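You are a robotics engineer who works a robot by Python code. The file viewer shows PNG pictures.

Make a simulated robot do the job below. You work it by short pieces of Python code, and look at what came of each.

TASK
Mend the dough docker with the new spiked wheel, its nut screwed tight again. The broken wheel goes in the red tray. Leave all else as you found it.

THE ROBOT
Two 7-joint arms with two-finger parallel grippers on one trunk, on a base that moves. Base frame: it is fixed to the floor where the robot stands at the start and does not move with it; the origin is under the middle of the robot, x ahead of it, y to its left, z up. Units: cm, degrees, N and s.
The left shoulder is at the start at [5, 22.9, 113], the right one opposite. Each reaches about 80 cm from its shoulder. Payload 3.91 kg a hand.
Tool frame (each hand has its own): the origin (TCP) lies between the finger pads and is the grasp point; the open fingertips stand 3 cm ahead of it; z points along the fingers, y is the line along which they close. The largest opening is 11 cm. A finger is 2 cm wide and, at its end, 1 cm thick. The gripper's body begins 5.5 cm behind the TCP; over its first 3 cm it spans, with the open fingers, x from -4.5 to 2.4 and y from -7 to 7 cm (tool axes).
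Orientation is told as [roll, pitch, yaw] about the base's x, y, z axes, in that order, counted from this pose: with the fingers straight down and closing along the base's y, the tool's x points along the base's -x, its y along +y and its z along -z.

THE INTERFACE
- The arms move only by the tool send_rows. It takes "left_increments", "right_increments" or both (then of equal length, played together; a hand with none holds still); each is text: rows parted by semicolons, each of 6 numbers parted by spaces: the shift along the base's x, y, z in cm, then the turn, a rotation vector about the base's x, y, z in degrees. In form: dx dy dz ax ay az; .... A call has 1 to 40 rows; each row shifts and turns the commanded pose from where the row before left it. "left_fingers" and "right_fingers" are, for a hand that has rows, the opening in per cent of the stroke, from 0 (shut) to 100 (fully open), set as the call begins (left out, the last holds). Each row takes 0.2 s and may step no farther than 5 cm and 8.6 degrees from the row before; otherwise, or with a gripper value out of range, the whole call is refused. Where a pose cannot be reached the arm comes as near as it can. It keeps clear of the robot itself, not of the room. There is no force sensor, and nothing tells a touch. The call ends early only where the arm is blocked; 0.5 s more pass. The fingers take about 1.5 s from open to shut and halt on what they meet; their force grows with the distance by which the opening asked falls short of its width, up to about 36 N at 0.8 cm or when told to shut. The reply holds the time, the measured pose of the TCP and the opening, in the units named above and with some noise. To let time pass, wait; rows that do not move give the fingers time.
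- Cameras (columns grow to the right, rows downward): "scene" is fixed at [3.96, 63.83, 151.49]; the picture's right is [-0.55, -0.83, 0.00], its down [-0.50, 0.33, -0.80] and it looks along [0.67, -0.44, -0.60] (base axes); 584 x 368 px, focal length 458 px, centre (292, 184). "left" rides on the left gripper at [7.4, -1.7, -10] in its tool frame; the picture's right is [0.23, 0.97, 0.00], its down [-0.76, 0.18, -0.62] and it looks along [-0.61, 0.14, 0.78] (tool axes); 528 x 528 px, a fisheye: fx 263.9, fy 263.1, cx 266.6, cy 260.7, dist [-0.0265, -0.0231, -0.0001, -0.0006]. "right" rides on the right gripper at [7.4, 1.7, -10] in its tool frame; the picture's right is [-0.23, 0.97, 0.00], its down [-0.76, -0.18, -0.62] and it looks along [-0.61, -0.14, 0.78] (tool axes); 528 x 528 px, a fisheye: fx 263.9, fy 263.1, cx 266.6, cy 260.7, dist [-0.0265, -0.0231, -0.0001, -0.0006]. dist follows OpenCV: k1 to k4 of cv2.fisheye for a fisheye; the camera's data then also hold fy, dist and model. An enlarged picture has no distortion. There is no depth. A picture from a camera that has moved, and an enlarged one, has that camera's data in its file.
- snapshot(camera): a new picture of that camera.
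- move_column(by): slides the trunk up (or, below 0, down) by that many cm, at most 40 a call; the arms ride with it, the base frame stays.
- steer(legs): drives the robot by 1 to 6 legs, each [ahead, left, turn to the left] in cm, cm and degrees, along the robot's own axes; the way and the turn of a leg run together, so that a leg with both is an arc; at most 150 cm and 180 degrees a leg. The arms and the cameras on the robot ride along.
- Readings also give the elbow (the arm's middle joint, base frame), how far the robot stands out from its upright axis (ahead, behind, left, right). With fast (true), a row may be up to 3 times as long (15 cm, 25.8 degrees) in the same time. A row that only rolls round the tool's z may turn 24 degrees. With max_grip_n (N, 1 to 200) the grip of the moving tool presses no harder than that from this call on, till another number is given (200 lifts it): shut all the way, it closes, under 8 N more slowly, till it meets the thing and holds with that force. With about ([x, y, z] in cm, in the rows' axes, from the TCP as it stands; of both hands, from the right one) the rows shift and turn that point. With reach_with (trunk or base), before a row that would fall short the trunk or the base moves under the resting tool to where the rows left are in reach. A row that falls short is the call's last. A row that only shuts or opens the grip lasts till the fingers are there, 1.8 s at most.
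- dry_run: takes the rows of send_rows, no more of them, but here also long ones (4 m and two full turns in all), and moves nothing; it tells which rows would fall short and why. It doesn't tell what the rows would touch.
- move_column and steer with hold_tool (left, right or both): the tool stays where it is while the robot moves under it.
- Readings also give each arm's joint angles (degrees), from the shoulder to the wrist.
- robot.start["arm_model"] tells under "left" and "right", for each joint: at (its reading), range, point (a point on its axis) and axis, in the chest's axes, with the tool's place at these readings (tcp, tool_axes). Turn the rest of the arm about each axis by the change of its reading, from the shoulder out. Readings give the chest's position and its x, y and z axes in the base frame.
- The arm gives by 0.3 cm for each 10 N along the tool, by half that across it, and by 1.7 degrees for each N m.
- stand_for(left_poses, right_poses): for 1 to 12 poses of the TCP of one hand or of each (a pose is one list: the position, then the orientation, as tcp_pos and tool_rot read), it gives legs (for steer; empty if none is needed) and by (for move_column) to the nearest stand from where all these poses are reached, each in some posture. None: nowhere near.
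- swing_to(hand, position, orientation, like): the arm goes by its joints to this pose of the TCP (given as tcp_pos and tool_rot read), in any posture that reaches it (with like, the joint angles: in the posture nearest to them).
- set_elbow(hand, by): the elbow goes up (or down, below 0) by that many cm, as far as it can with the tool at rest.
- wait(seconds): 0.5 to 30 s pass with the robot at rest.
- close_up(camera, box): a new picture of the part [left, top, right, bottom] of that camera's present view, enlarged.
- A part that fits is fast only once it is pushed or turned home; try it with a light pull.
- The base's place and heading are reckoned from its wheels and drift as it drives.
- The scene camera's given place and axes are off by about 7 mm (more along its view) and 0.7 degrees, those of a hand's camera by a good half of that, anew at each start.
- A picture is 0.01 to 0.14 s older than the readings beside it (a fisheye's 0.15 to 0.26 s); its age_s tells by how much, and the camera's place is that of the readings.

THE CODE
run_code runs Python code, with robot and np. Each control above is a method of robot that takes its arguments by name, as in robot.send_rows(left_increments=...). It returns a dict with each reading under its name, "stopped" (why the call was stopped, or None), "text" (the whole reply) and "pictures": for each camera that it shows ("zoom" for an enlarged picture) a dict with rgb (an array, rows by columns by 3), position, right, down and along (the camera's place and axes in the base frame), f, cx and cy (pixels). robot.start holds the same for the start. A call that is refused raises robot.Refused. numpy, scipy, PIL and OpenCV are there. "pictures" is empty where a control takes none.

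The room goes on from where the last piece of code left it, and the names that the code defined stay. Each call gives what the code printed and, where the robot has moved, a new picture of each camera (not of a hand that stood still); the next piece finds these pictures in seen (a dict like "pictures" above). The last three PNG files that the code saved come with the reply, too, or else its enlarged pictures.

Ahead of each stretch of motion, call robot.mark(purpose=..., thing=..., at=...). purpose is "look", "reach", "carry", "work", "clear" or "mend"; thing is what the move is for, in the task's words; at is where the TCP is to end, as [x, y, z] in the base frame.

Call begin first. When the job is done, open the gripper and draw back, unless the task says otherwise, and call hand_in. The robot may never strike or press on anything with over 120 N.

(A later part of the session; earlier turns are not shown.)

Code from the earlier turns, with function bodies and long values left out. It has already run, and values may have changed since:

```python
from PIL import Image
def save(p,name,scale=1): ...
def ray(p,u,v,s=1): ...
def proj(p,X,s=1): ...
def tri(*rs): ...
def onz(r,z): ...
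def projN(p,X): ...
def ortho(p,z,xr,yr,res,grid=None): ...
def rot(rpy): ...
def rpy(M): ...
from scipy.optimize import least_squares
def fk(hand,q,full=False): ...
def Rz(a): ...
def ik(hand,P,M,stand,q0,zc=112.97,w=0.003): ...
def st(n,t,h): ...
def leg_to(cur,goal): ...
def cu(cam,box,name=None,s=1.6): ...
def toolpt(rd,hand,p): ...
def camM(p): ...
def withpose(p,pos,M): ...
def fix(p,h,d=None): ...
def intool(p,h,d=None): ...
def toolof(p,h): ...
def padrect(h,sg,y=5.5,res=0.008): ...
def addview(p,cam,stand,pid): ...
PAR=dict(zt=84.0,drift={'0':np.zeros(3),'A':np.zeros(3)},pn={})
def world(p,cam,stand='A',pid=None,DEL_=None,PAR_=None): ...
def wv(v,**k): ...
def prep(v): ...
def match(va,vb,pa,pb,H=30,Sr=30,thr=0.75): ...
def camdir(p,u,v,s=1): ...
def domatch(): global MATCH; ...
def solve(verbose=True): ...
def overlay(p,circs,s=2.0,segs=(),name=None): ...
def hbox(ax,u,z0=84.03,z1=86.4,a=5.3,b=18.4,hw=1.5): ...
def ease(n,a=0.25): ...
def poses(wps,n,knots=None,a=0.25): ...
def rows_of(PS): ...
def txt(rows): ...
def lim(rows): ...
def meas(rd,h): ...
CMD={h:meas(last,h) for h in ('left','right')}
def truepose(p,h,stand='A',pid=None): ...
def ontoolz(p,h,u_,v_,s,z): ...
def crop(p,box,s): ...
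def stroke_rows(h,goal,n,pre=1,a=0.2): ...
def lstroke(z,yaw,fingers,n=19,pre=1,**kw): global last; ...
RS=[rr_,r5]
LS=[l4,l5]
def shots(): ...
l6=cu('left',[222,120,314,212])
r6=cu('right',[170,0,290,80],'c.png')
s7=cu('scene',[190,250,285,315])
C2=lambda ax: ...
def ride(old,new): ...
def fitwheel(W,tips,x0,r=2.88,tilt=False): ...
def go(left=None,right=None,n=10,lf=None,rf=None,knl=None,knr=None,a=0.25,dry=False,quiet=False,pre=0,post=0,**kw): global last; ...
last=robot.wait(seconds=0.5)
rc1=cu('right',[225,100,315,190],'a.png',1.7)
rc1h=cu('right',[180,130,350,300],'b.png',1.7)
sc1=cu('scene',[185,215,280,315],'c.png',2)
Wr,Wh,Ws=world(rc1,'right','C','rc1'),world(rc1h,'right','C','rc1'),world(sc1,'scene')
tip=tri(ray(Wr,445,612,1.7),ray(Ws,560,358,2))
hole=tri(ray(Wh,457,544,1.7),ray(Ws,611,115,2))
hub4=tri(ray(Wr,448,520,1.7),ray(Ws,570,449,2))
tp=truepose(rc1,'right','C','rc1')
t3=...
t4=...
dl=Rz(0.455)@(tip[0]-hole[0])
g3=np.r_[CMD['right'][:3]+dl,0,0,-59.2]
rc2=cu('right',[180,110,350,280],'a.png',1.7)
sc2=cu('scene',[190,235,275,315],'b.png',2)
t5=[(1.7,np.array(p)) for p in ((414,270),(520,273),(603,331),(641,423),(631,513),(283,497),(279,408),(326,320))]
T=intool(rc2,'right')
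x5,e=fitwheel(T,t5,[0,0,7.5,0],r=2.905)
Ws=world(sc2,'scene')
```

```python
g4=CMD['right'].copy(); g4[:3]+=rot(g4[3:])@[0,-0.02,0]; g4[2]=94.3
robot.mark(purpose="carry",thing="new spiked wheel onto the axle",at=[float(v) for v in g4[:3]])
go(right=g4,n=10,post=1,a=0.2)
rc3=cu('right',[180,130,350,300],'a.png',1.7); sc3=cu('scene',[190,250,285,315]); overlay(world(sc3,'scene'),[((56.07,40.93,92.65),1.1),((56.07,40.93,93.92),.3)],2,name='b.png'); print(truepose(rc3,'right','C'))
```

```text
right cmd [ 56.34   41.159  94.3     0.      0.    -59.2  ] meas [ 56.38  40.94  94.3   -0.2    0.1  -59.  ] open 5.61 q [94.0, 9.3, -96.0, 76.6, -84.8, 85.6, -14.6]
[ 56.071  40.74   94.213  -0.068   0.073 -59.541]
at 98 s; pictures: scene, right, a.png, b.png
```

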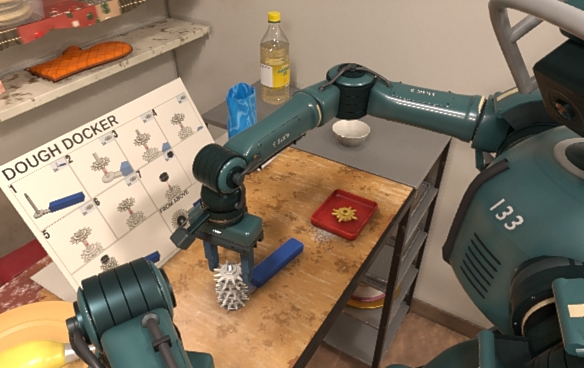

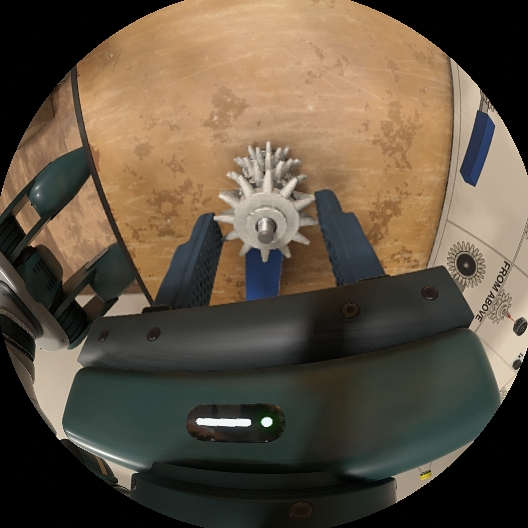

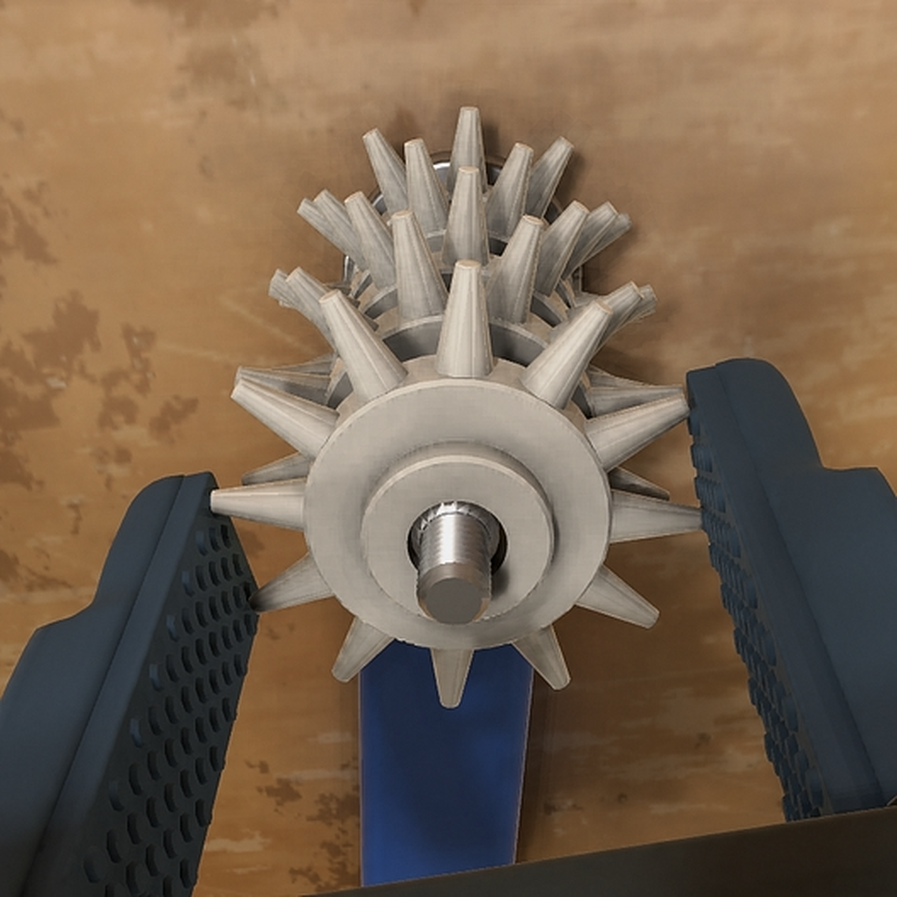

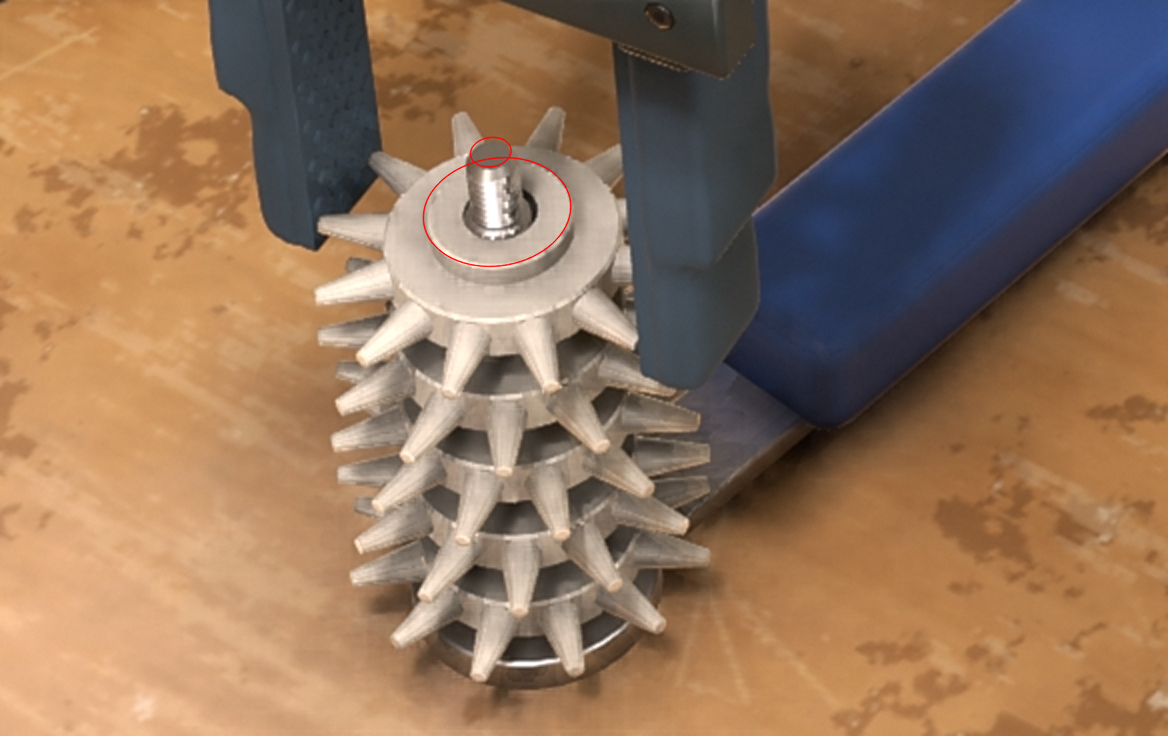

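```python
g5=CMD['right'].copy(); g5[2]-=0.22
robot.mark(purpose="work",thing="seat the new spiked wheel",at=[float(v) for v in g5[:3]])
go(right=g5,n=2)
sc4=cu('scene',[190,250,285,315])
def A2C(p):
    d=PAR['drift']['C']; c=np.array([56,42.]); return Rz(-d[2])[:2,:2]@(np.array(p[:2])-c-d[:2])+c
AXC=A2C([56.07,40.93]); HGC=np.r_[A2C([59.97,27.08]),87.12,0,40,-74.0]; print(AXC,HGC)
CMD['left']=np.r_[32.04,60.45,102.55,0.1,0.25,139.0]
CMD['right'][1]-=0.08
kw=dict(right=[[*g5[:2],98.5,0,0,-61],[59.6,29.5,95,0,26,-71],[HGC[0]+0.2,HGC[1]-0.7,90,0,38,-74],HGC],knr=[0,0.22,0.6,0.84,1],
        left=[[32.3,60.2,102.55,0.1,0.2,139],[*AXC,101.8,0,0,139]],knl=[0,0.25,1],n=18,pre=1,post=1)
if go(dry=True,**kw)=='every row is in reach':
    robot.mark(purpose="reach",thing="dough docker's handle; nut over the axle",at=[float(v) for v in HGC[:3]]); go(rf=60,**kw)
    lc1=cu('left',[222,120,314,212],'a.png',1.7); rd1=cu('right',[170,0,290,80],'b.png'); lc1w=cu('left',[130,30,400,250])
Image.fromarray(np.hstack([crop(p,(150,40,340,220),4) for p in (s7,sc4)])).save('c.png')
```

```text
right cmd [ 56.34   41.159  94.08    0.      0.    -59.2  ] meas [ 56.38  40.94  94.27   0.     0.   -58.9 ] open 5.61 q [93.9, 9.3, -96.0, 76.7, -84.9, 85.6, -14.6]
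[56.286 41.162] [ 60.296  27.344  87.12    0.     40.    -74.   ]
left (np.float64(4.374814628330001), np.float64(0.0258774158397665))
right (np.float64(3.2546182439806146), np.float64(7.053597881440458))
every row is in reach
left cmd [ 56.286  41.162 101.8    -0.      0.    139.   ] meas [ 56.39  41.3  101.68   0.2    0.3  139.1 ] open 2.77 q [106.0, 11.6, -99.9, 77.3, 106.9, -87.0, 163.5]
right cmd [ 60.296  27.344  87.12    0.     40.    -74.   ] meas [ 60.43  27.39  87.05   0.2   39.9  -74.  ] open 6.58 q [72.9, 57.2, -92.6, 115.5, -99.5, 39.4, -9.9]
at 103 s; pictures: scene, right, left, a.png, b.png, c.png
```

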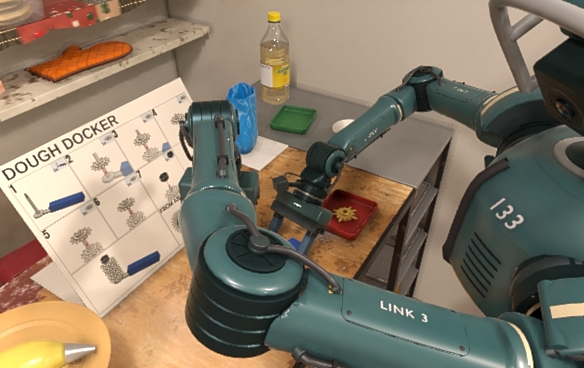

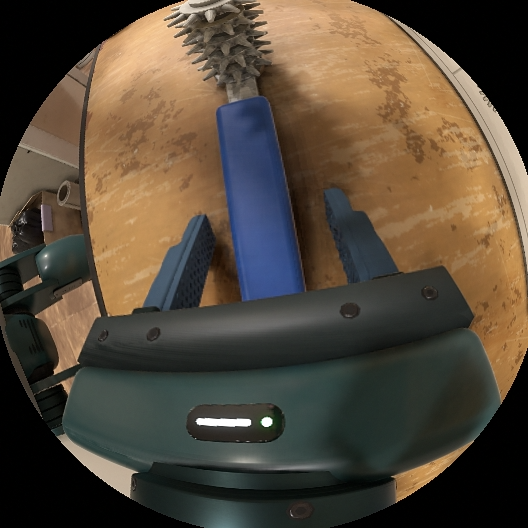

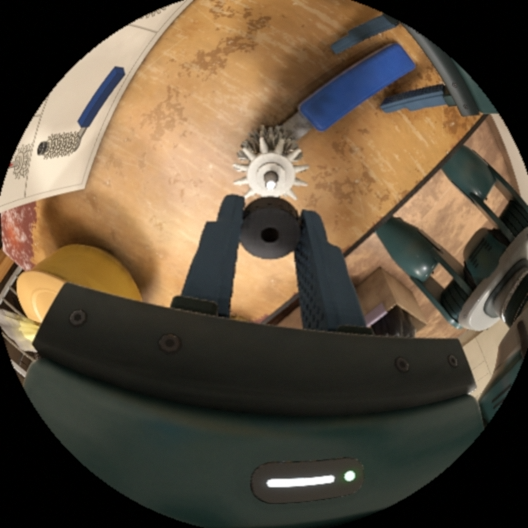

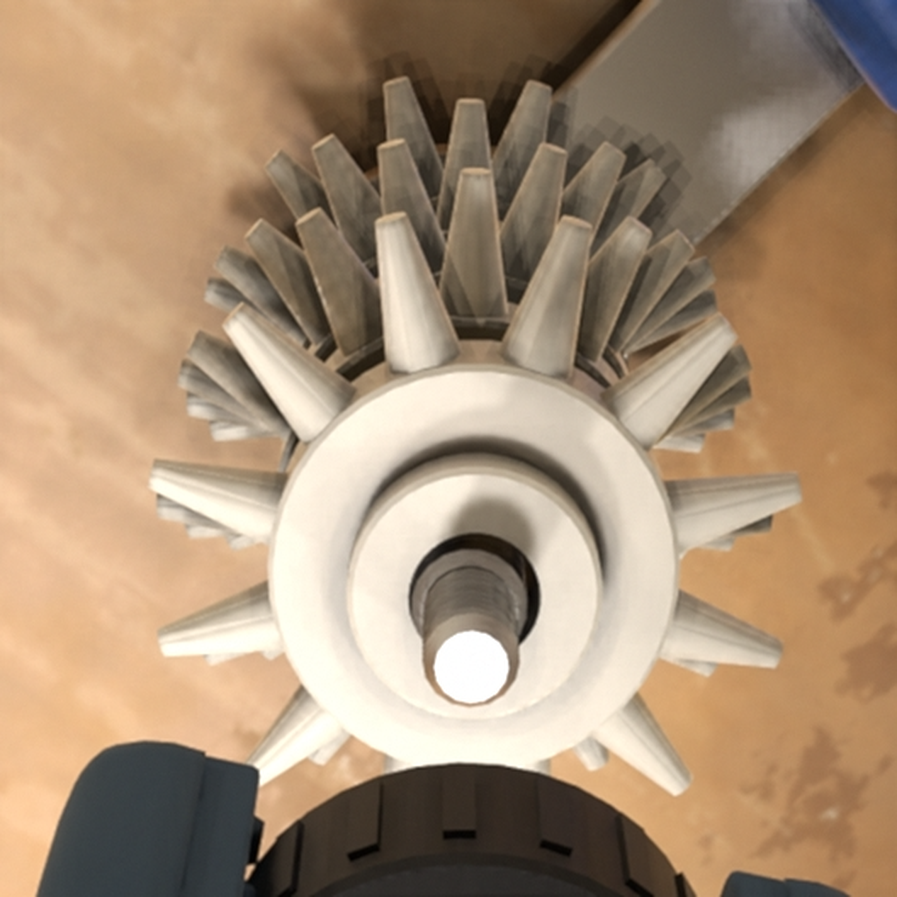

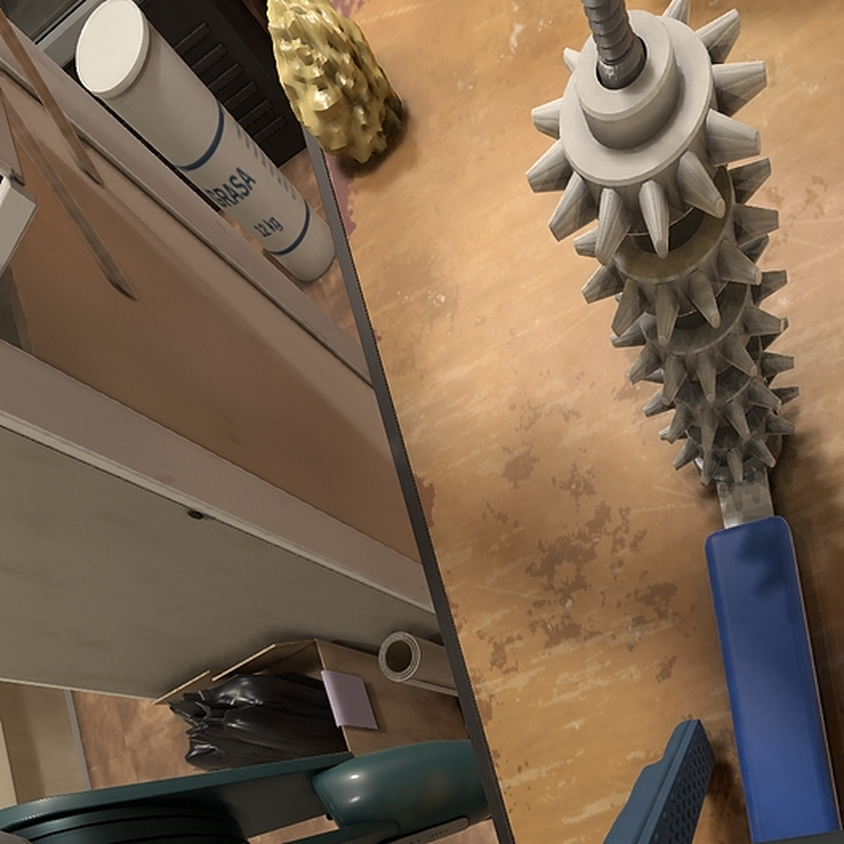

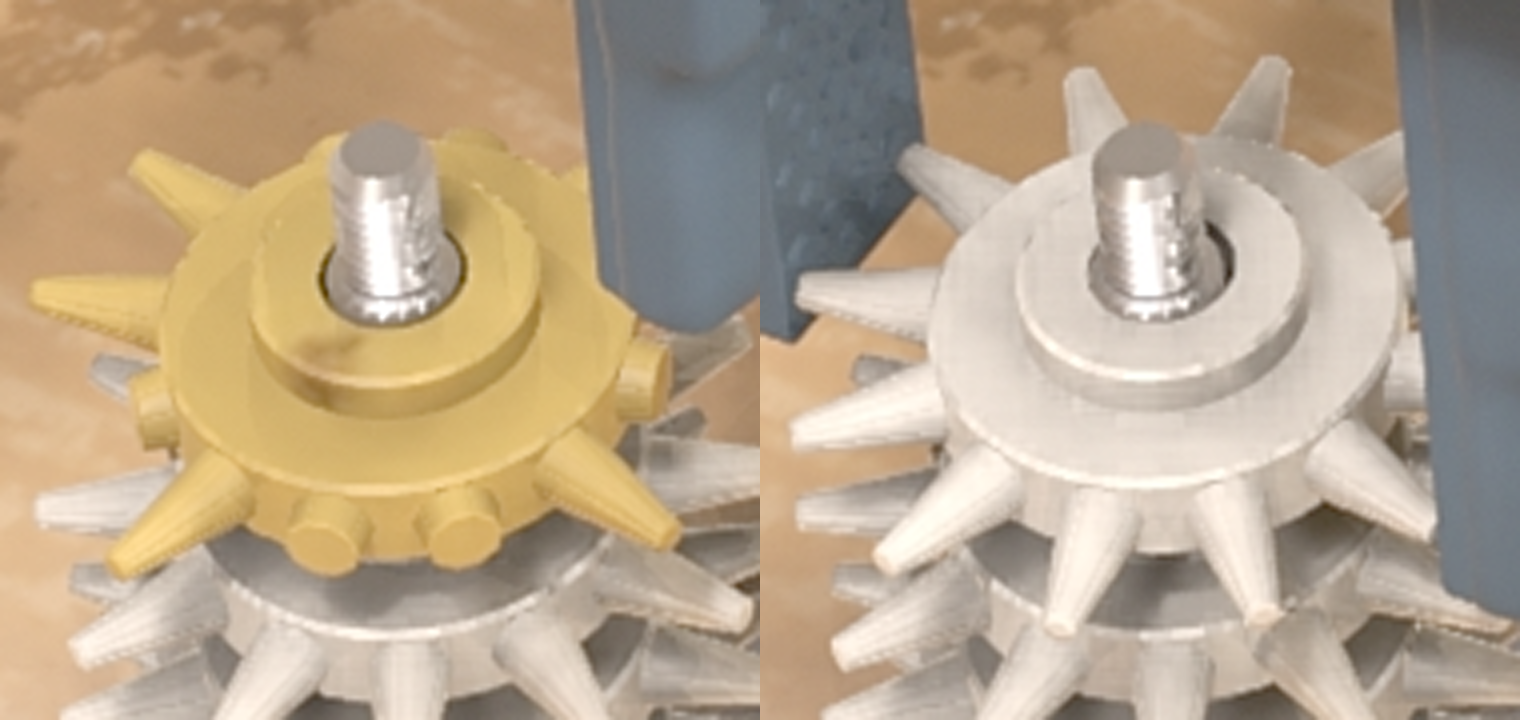

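```python
T=intool(rd1,'right')
def at_depth(p,uv,s,plane_n,plane_d):
    o,d=ray(p,*uv,s); return o+d*(plane_d-o@plane_n)/(d@plane_n)
up=rot([0,40,0]).T@[0,0,1.]
pa=at_depth(T,(713,537),1.6,up,86.4-87.1);pb=at_depth(T,(706,537),1.6,up,86.4-87.1); print(pa,pb)
dy=pb[1]-pa[1]; g6=CMD['right'].copy(); g6[:3]+=rot(g6[3:])@[0,dy,0]
robot.mark(purpose="work",thing="hold the dough docker's handle",at=[float(v) for v in g6[:3]])
go(right=g6,n=1,post=4,rf=0,max_grip_n=200)
lc2=cu('left',[222,120,314,212],'a.png',1.7); rd2=cu('right',[170,0,290,80],'b.png'); lc2n=cu('left',[200,140,340,280],'c.png',1.7); lc2w=cu('left',[130,30,400,250])
print(meas(last,'left'),truepose(lc2,'left'))
```

```text
[ 6.455 -1.382  6.33 ] [ 6.512 -1.646  6.378]
right cmd [ 60.042  27.271  87.12    0.     40.    -74.   ] meas [ 60.05  27.29  87.03   0.3   39.9  -74.  ] open 3.39 q [72.8, 57.3, -92.6, 116.2, -100.4, 39.3, -9.0]
[ 56.38  41.32 101.69   0.1    0.3  139.1 ] [ 56.399  41.266 101.745   0.176   0.005 138.972]
at 104 s; pictures: scene, right, a.png, b.png, c.png
```

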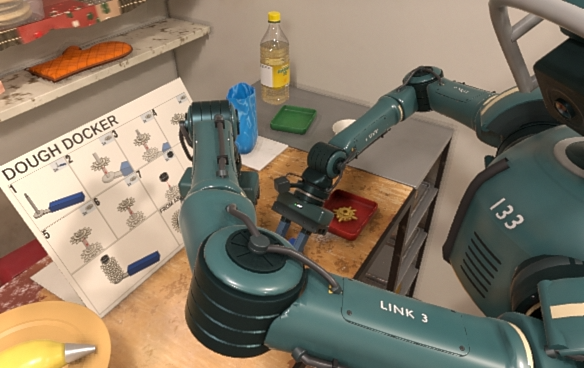

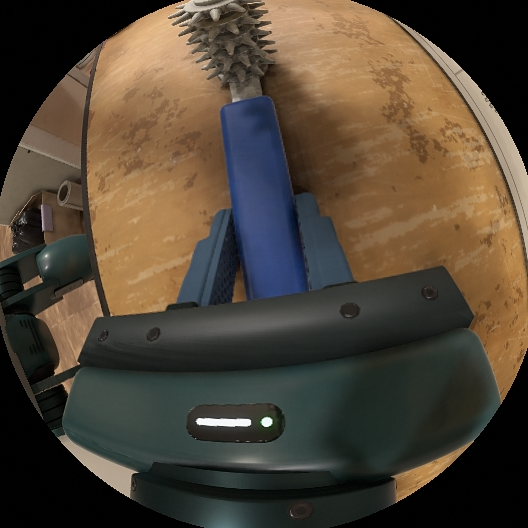

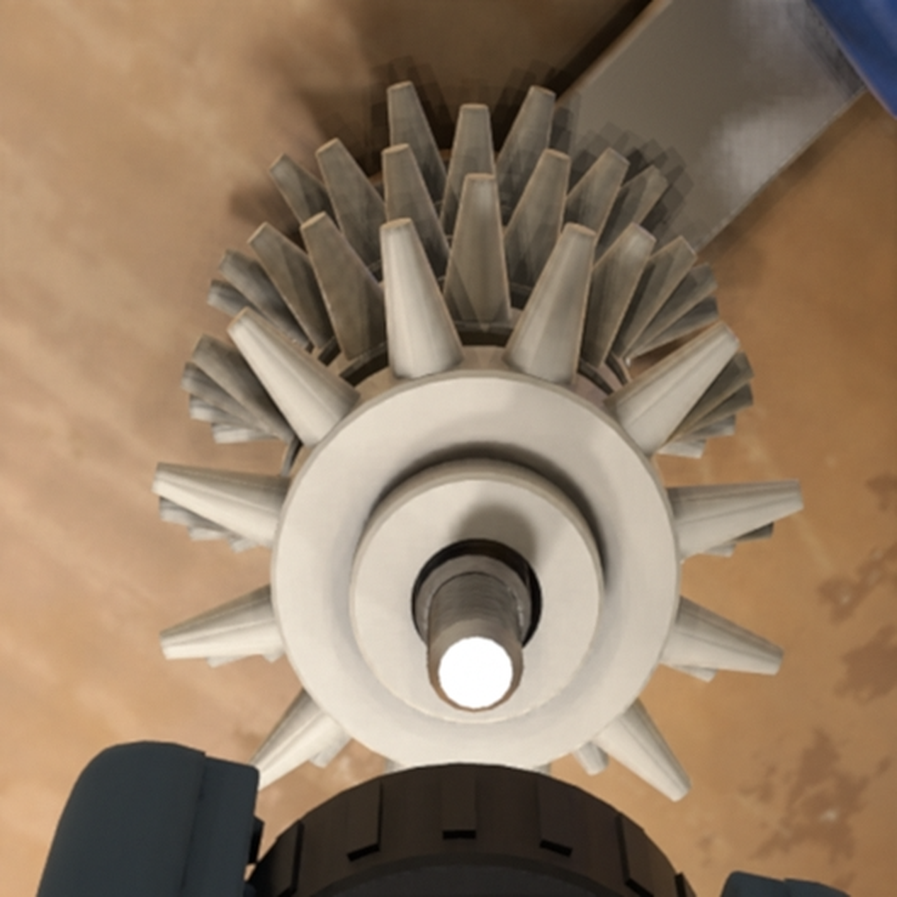

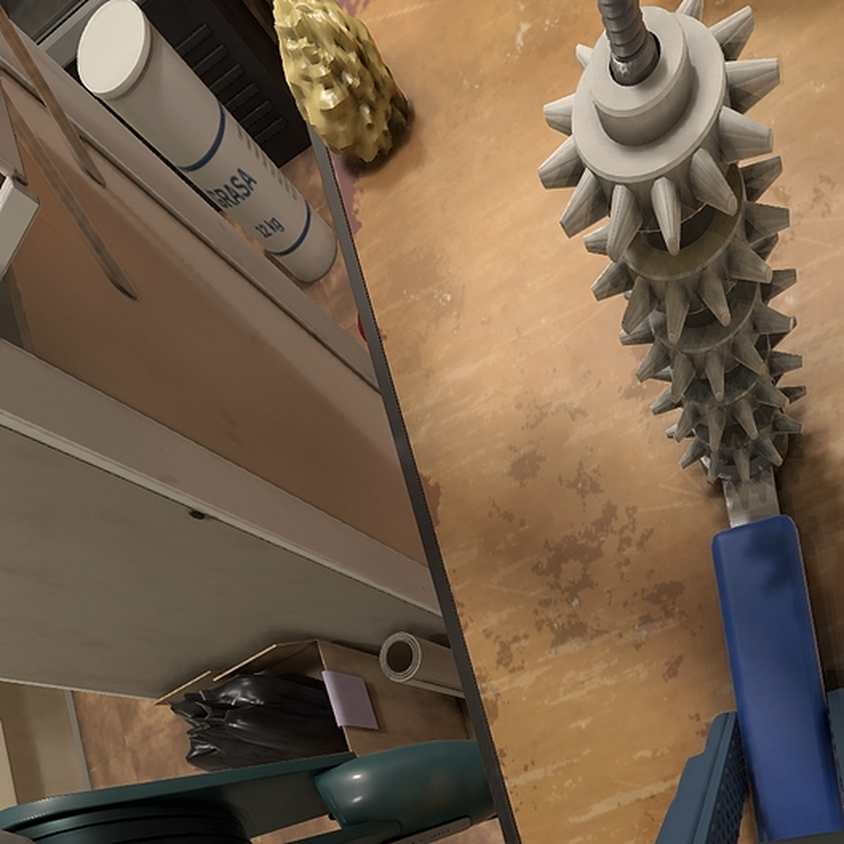

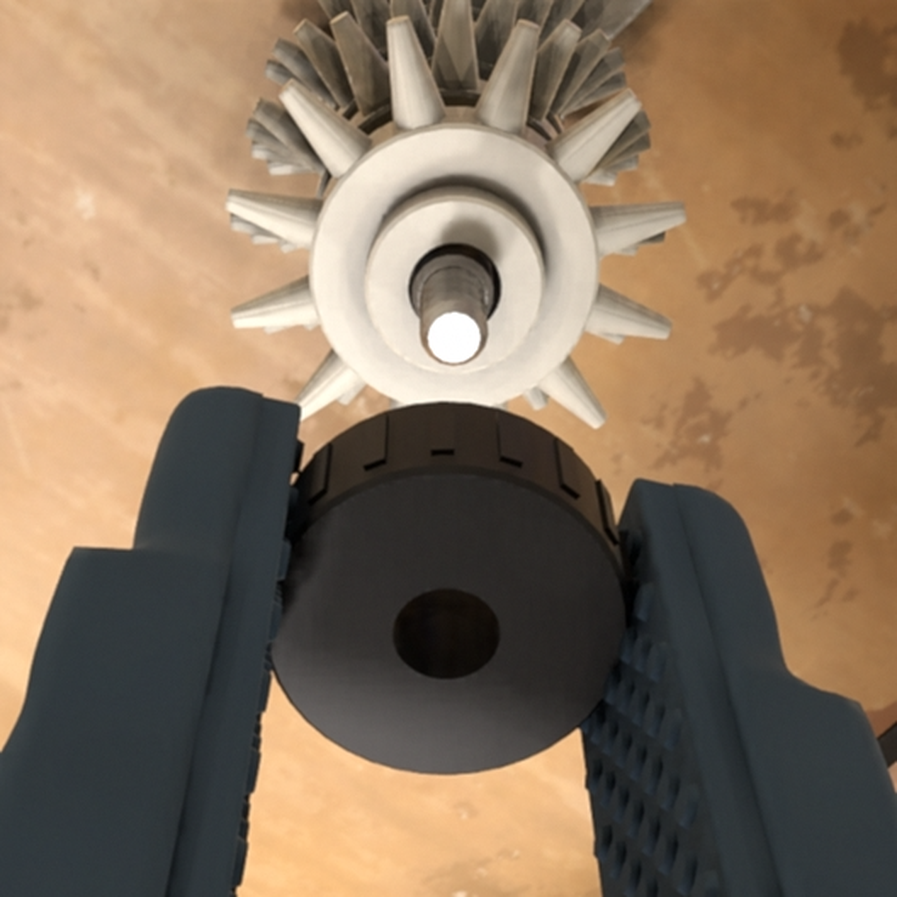

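```python
tt=ontoolz(lc2,'left',475,672,1.7,7.82); t6=ontoolz(l6,'left',456,670,1.7,7.72); hh=ontoolz(lc2n,'left',446,633,1.7,1.5)
print(tt,t6,hh)
Image.fromarray(np.hstack([crop(p,(320,0,500,180),4) for p in (r6,rd2)])).save('c.png')
Mt=rot([0.15,0.2,139.05]); dl=Mt@(tt-hh); print(dl)
NX=CMD['left'][:2]+dl[:2]; print(NX)
robot.mark(purpose="carry",thing="nut onto the axle",at=[*map(float,NX),97.6])
go(left=[[*NX,99.5,-0.1,-0.15,139],[*NX,97.65,-0.1,-0.15,139]],n=7,post=2,a=0.35)
lc3=cu('left',[200,120,340,260],'a.png',1.7); rd3=cu('right',[170,0,290,80],'b.png'); print(truepose(lc3,'left'))
```

```text
[-0.115  0.177  7.82 ] [-0.094  0.013  7.72 ] [-0.045 -0.004  1.5  ]
[-0.166 -0.117 -6.32 ]
[56.12  41.045]
left cmd [ 56.12   41.045  97.65   -0.1    -0.15  139.   ] meas [ 56.1   41.17  97.54   0.2   -0.3  139.1 ] open 2.77 q [103.2, 11.5, -103.3, 79.1, 104.9, -82.7, 164.8]
[ 56.284  41.099  97.641   0.13   -0.516 138.999]
at 106 s; pictures: scene, left, c.png, a.png, b.png
```

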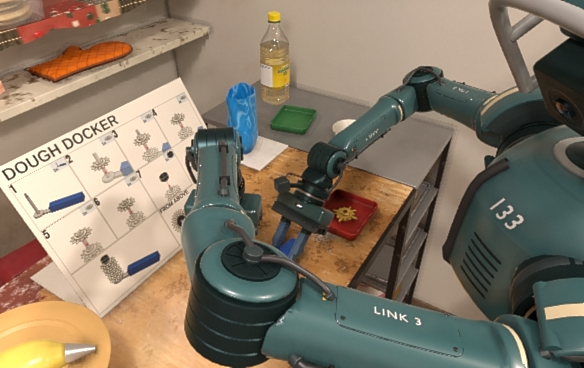

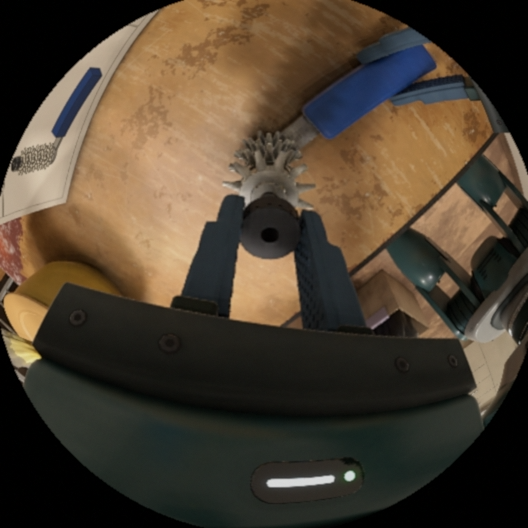

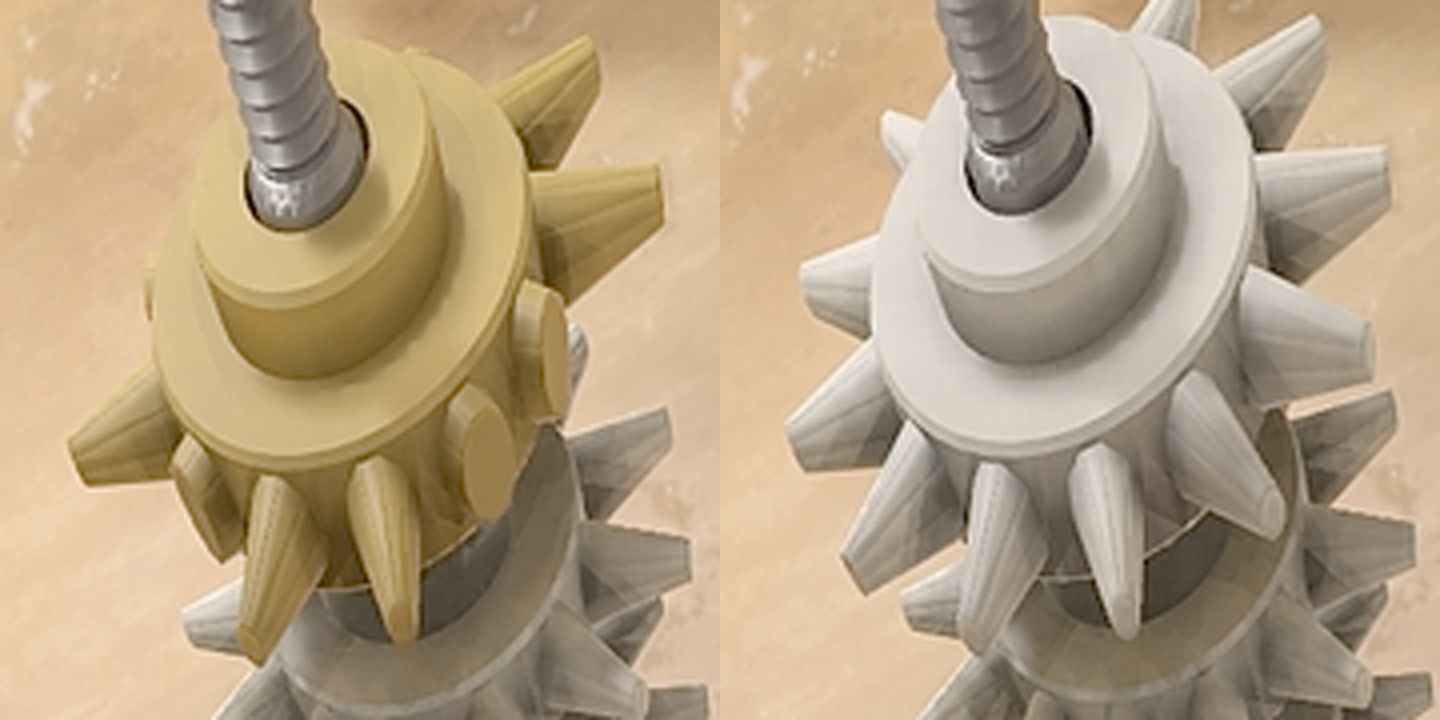

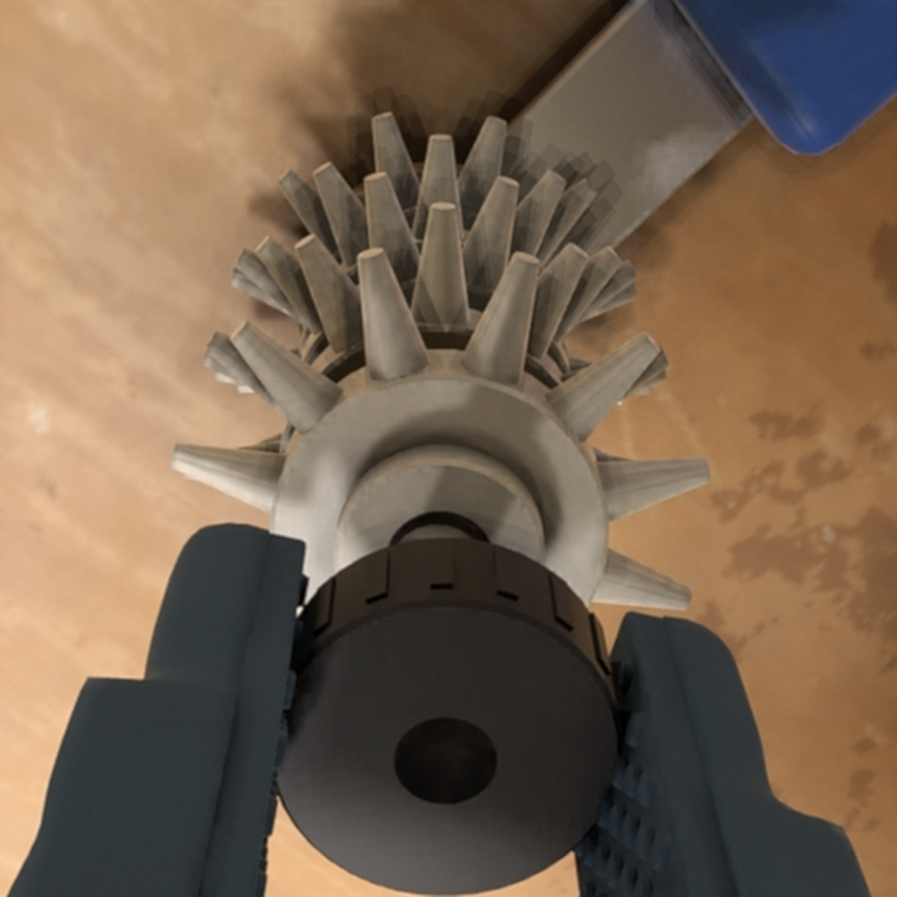

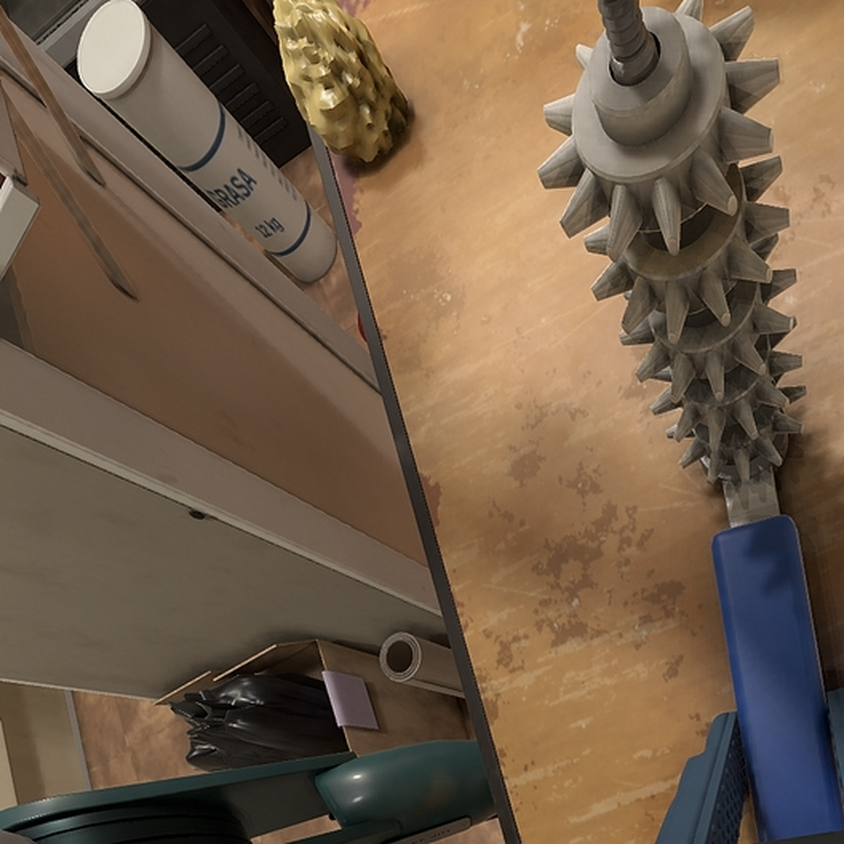

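```python
ta=[(1.7,np.array(p)) for p in ((396,224),(579,229),(731,332),(801,494),(781,660),(682,795),(163,645),(156,478),(237,318))]
tb=[(1.7,np.array(p)) for p in ((371,253),(525,258),(653,342),(708,470),(689,602),(174,458),(239,330))]
xa,e=fitwheel(intool(lc2,'left'),ta,[0,0,9.9,0],r=2.905); print(xa,e)
xb,e=fitwheel(intool(lc3,'left'),tb,[0,0,5.8,0],r=2.905); print(xb,e)
def circ_at(T,pts,zz):
    P=np.array([ (lambda r_: r_[0]+r_[1]*(zz-r_[0][2])/r_[1][2])(ray(T,*p,s_)) for s_,p in pts])
    return least_squares(lambda c: np.linalg.norm(P[:,:2]-c[:2],axis=1)-c[2],[0,0,2.9]).x
print(circ_at(intool(lc2,'left'),ta,101.72-91.85),circ_at(intool(lc3,'left'),tb,97.59-91.85))
print('tip now in tool ~',tt[:2]-xa[:2]+xb[:2],'hole',hh)
```

```text
[-0.074  0.202  9.975  3.331] 1.3258770774304003
[ 0.034 -0.037  5.859  3.344] 0.9484418955878349
[-0.046  0.198  2.892] [ 0.088 -0.047  2.881]
tip now in tool ~ [-0.007 -0.062] hole [-0.045 -0.004  1.5  ]
at 106 s; pictures: none, as the robot has not moved
```

```python
NX=CMD['left'][:2]+[0.06,0.01]
robot.mark(purpose="carry",thing="nut onto the axle",at=[*map(float,NX),96.38])
go(left=[[*NX,97.4,-0.2,0.1,139.5],[*NX,96.38,-0.2,0.1,141]],knl=[0,0.3,1],n=7,post=1,a=0.2)
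RS=[RS[-3],RS[-2]];LS=[LS[-2]]; shots(); print(meas(last,'right'),truepose(LS[-1],'left'))
```

```text
left cmd [ 56.18   41.055  96.38   -0.2     0.1   141.   ] meas [ 56.35  41.2   96.3   -0.1   -0.1  140.9 ] open 2.78 q [102.1, 11.5, -103.8, 79.4, 103.8, -81.3, 166.9]
[ 60.06  27.27  87.03   0.3   39.9  -74.  ] [ 56.312  41.08   96.381  -0.034  -0.321 140.749]
at 108 s; pictures: scene, left, a.png, b.png
```

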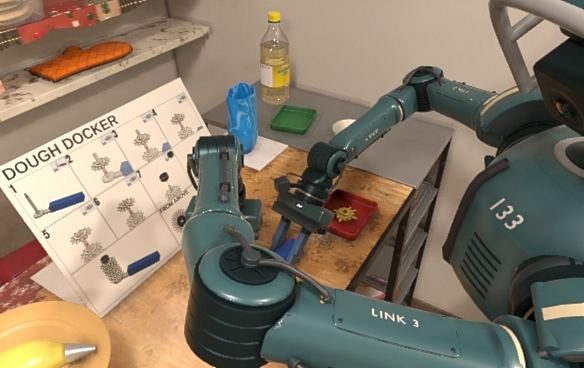

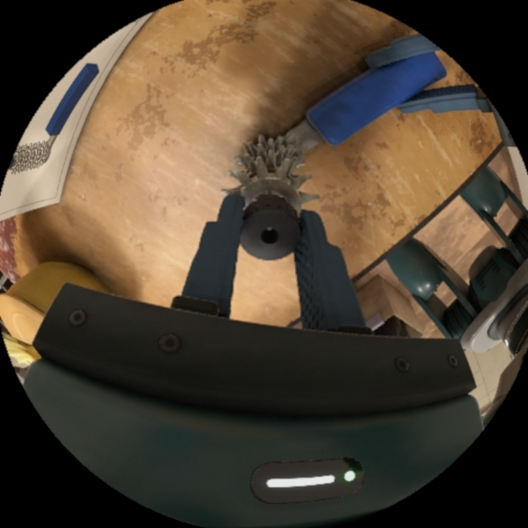

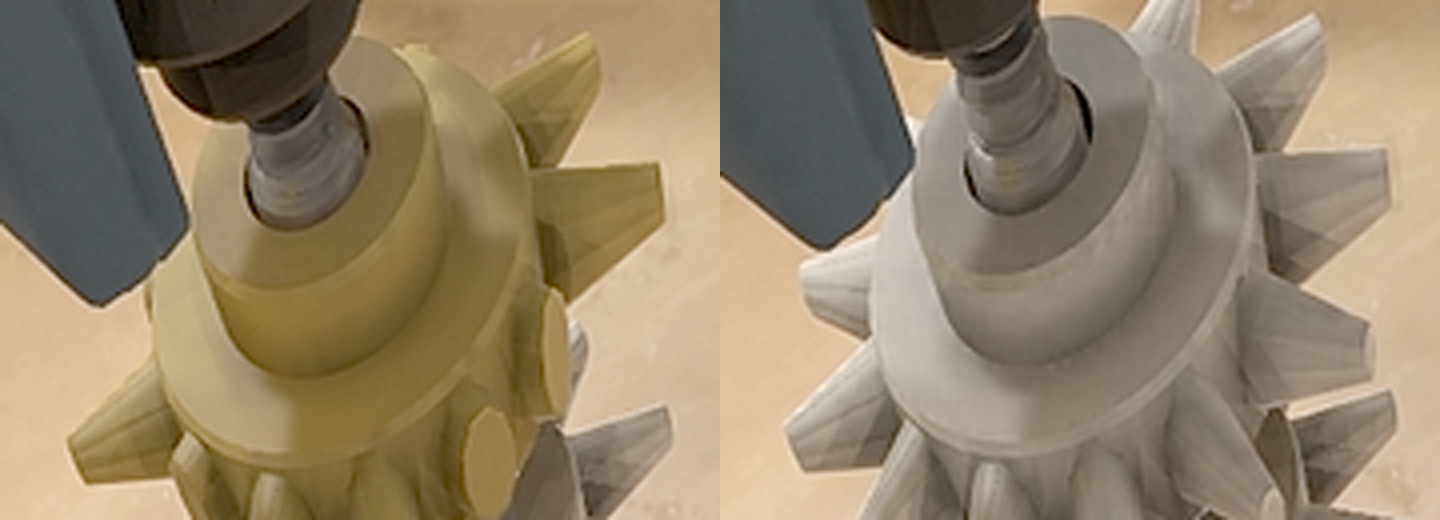

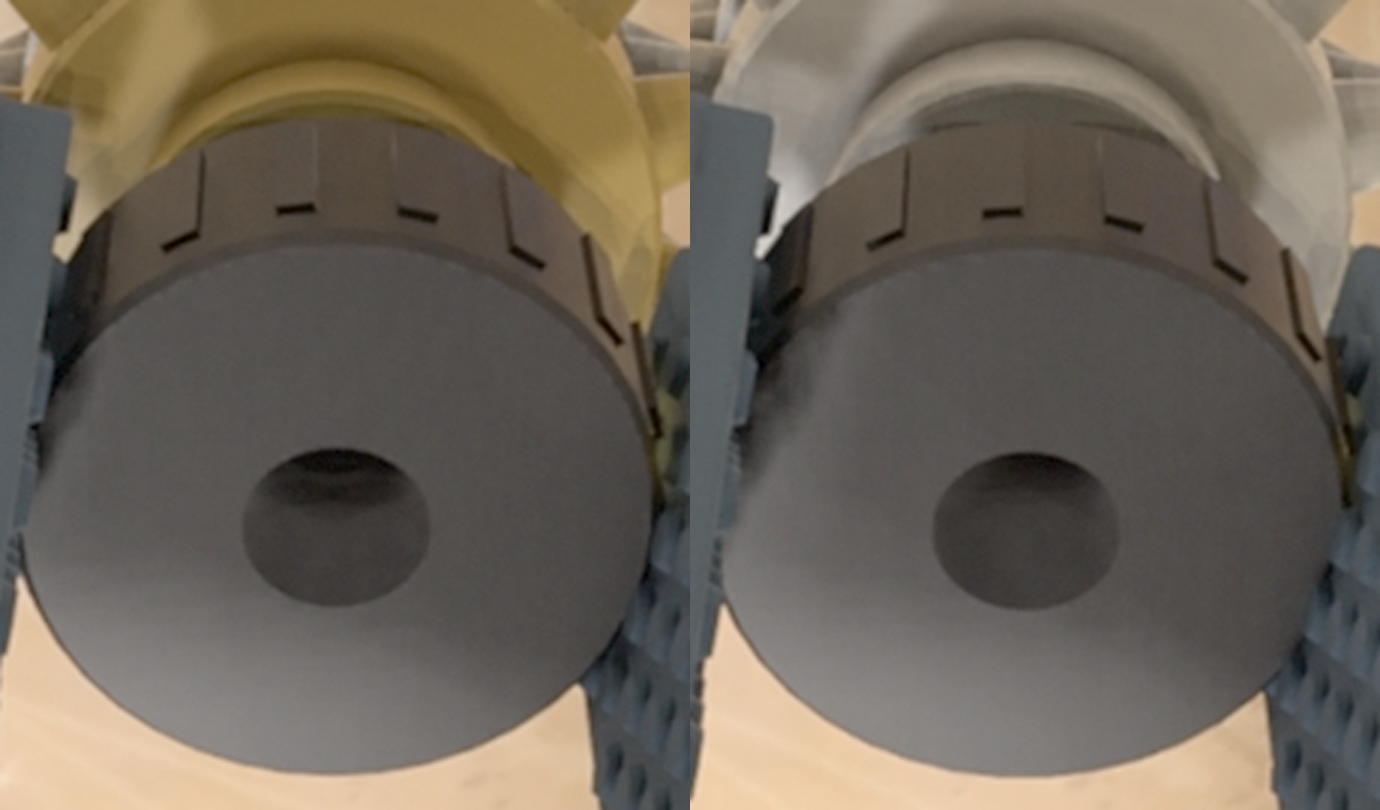

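```python
def lstroke(z,yaw,fingers,n=19,pre=1,**kw):
    global last
    old=CMD['left'].copy()
    try: last=robot.send_rows(left_increments=stroke_rows('left',[*NX,z,0,0,yaw],n,pre),left_fingers=fingers,**kw)
    except robot.Refused: CMD['left']=old; raise
    print('t',last['t'],'stopped',last['stopped'],meas(last,'left'),last['left_opening'],'q7',last['left_joint angles'][6],'R',meas(last,'right'))
CMD['left'][3:5]=0
robot.mark(purpose="work",thing="screw the nut tight",at=[*map(float,NX),96.2])
lstroke(96.2,-193,0,n=22,pre=0)
shots()
```

```text
t 112.4 stopped None [ 56.25  41.1   96.17  -0.1    0.1  167.1 ] 2.78 q7 -165.6 R [ 60.05  27.26  87.03   0.2   39.8  -74.1 ]
at 112 s; pictures: scene, left, a.png, b.png
```

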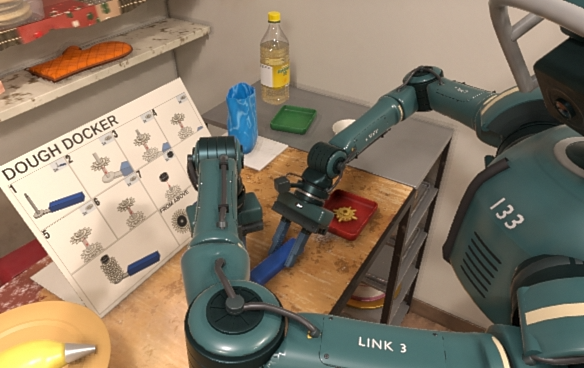

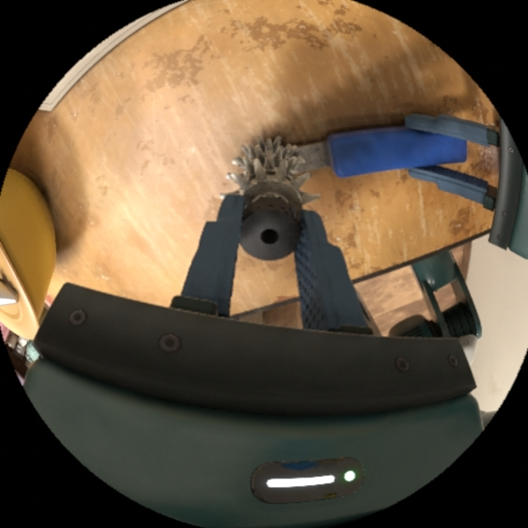

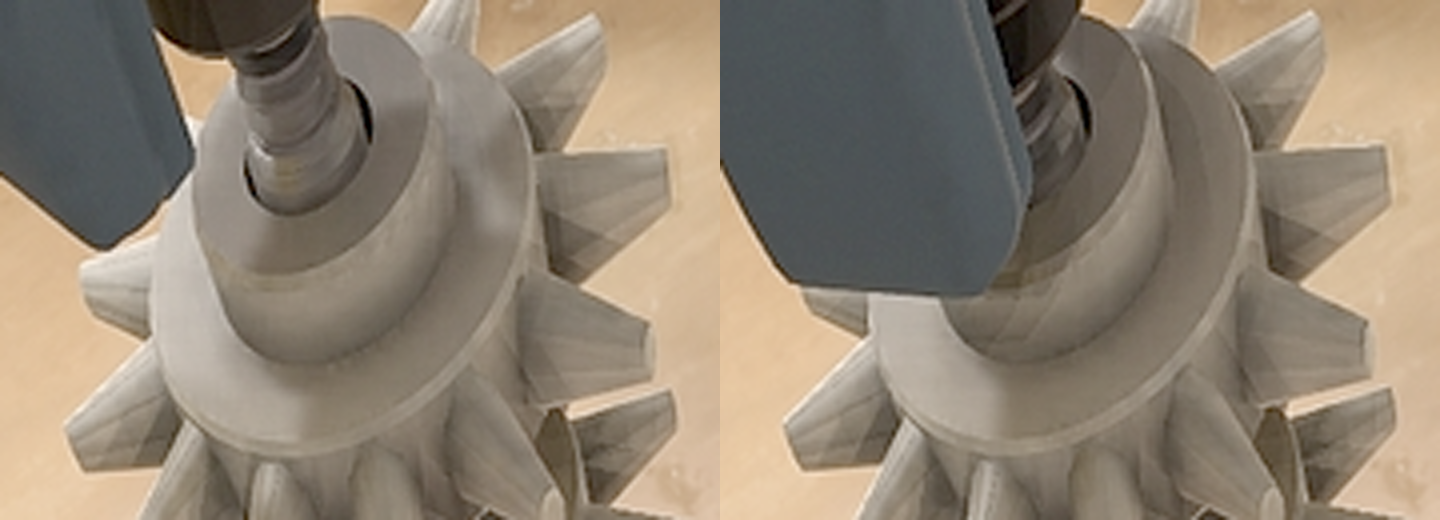

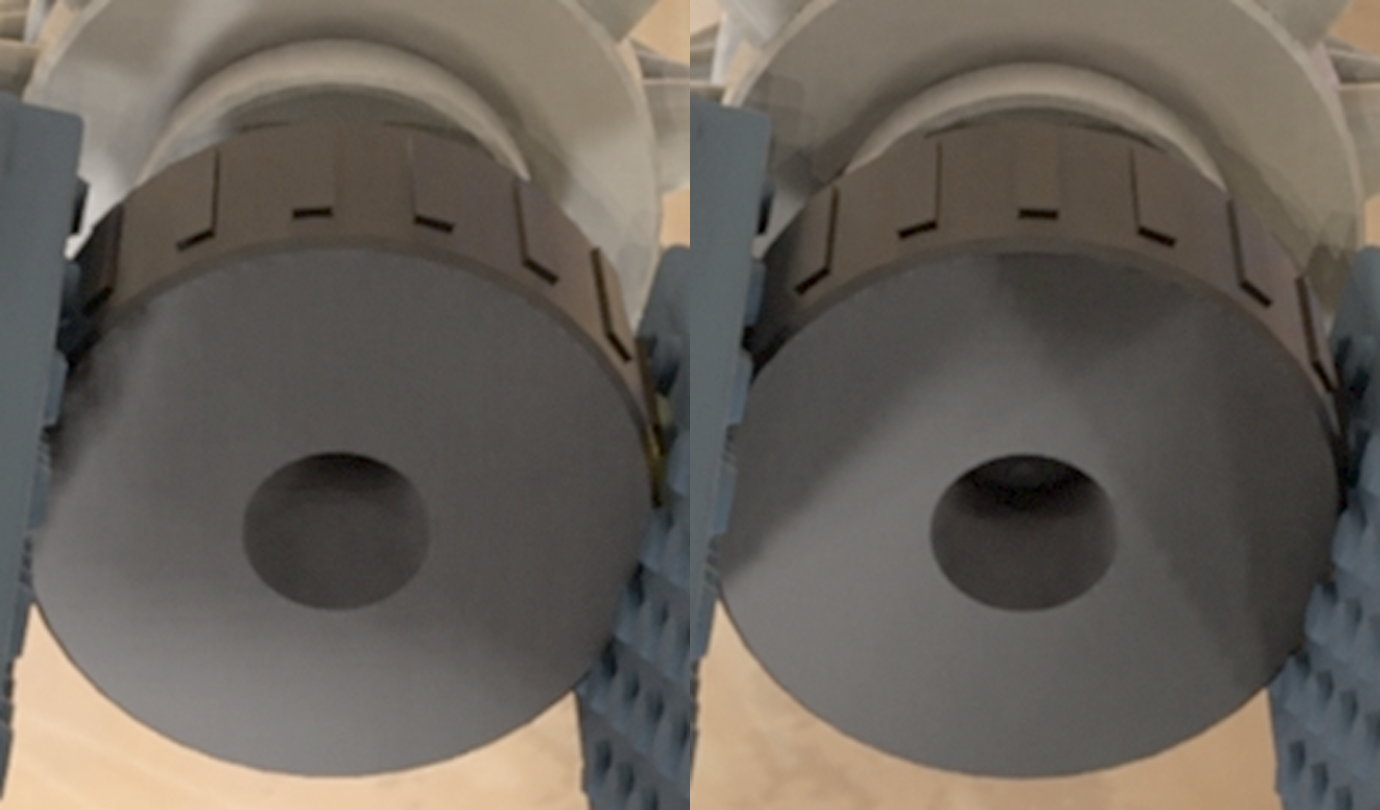

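```python
robot.mark(purpose="work",thing="screw the nut tight",at=[*map(float,NX),96.25])
lstroke(96.25,141,36)
ref=RS[1]
def shots2(ref):
    RS.append(cu('right',[170,0,290,80]));LS.append(cu('left',[200,140,340,280]))
    Image.fromarray(np.hstack([crop(p,(340,0,460,90),5) for p in (ref,RS[-2],RS[-1])])).save('a.png')
    Image.fromarray(np.hstack([crop(p,(150,200,380,470),3) for p in LS[-2:]])).save('b.png')
shots2(ref)
```

```text
t 117.1 stopped None [ 56.24  41.06  96.16  -0.2   -0.1  141.1 ] 4.01 q7 167.4 R [ 60.04  27.28  87.03   0.2   39.8  -74.1 ]
at 117 s; pictures: scene, left, a.png, b.png
```

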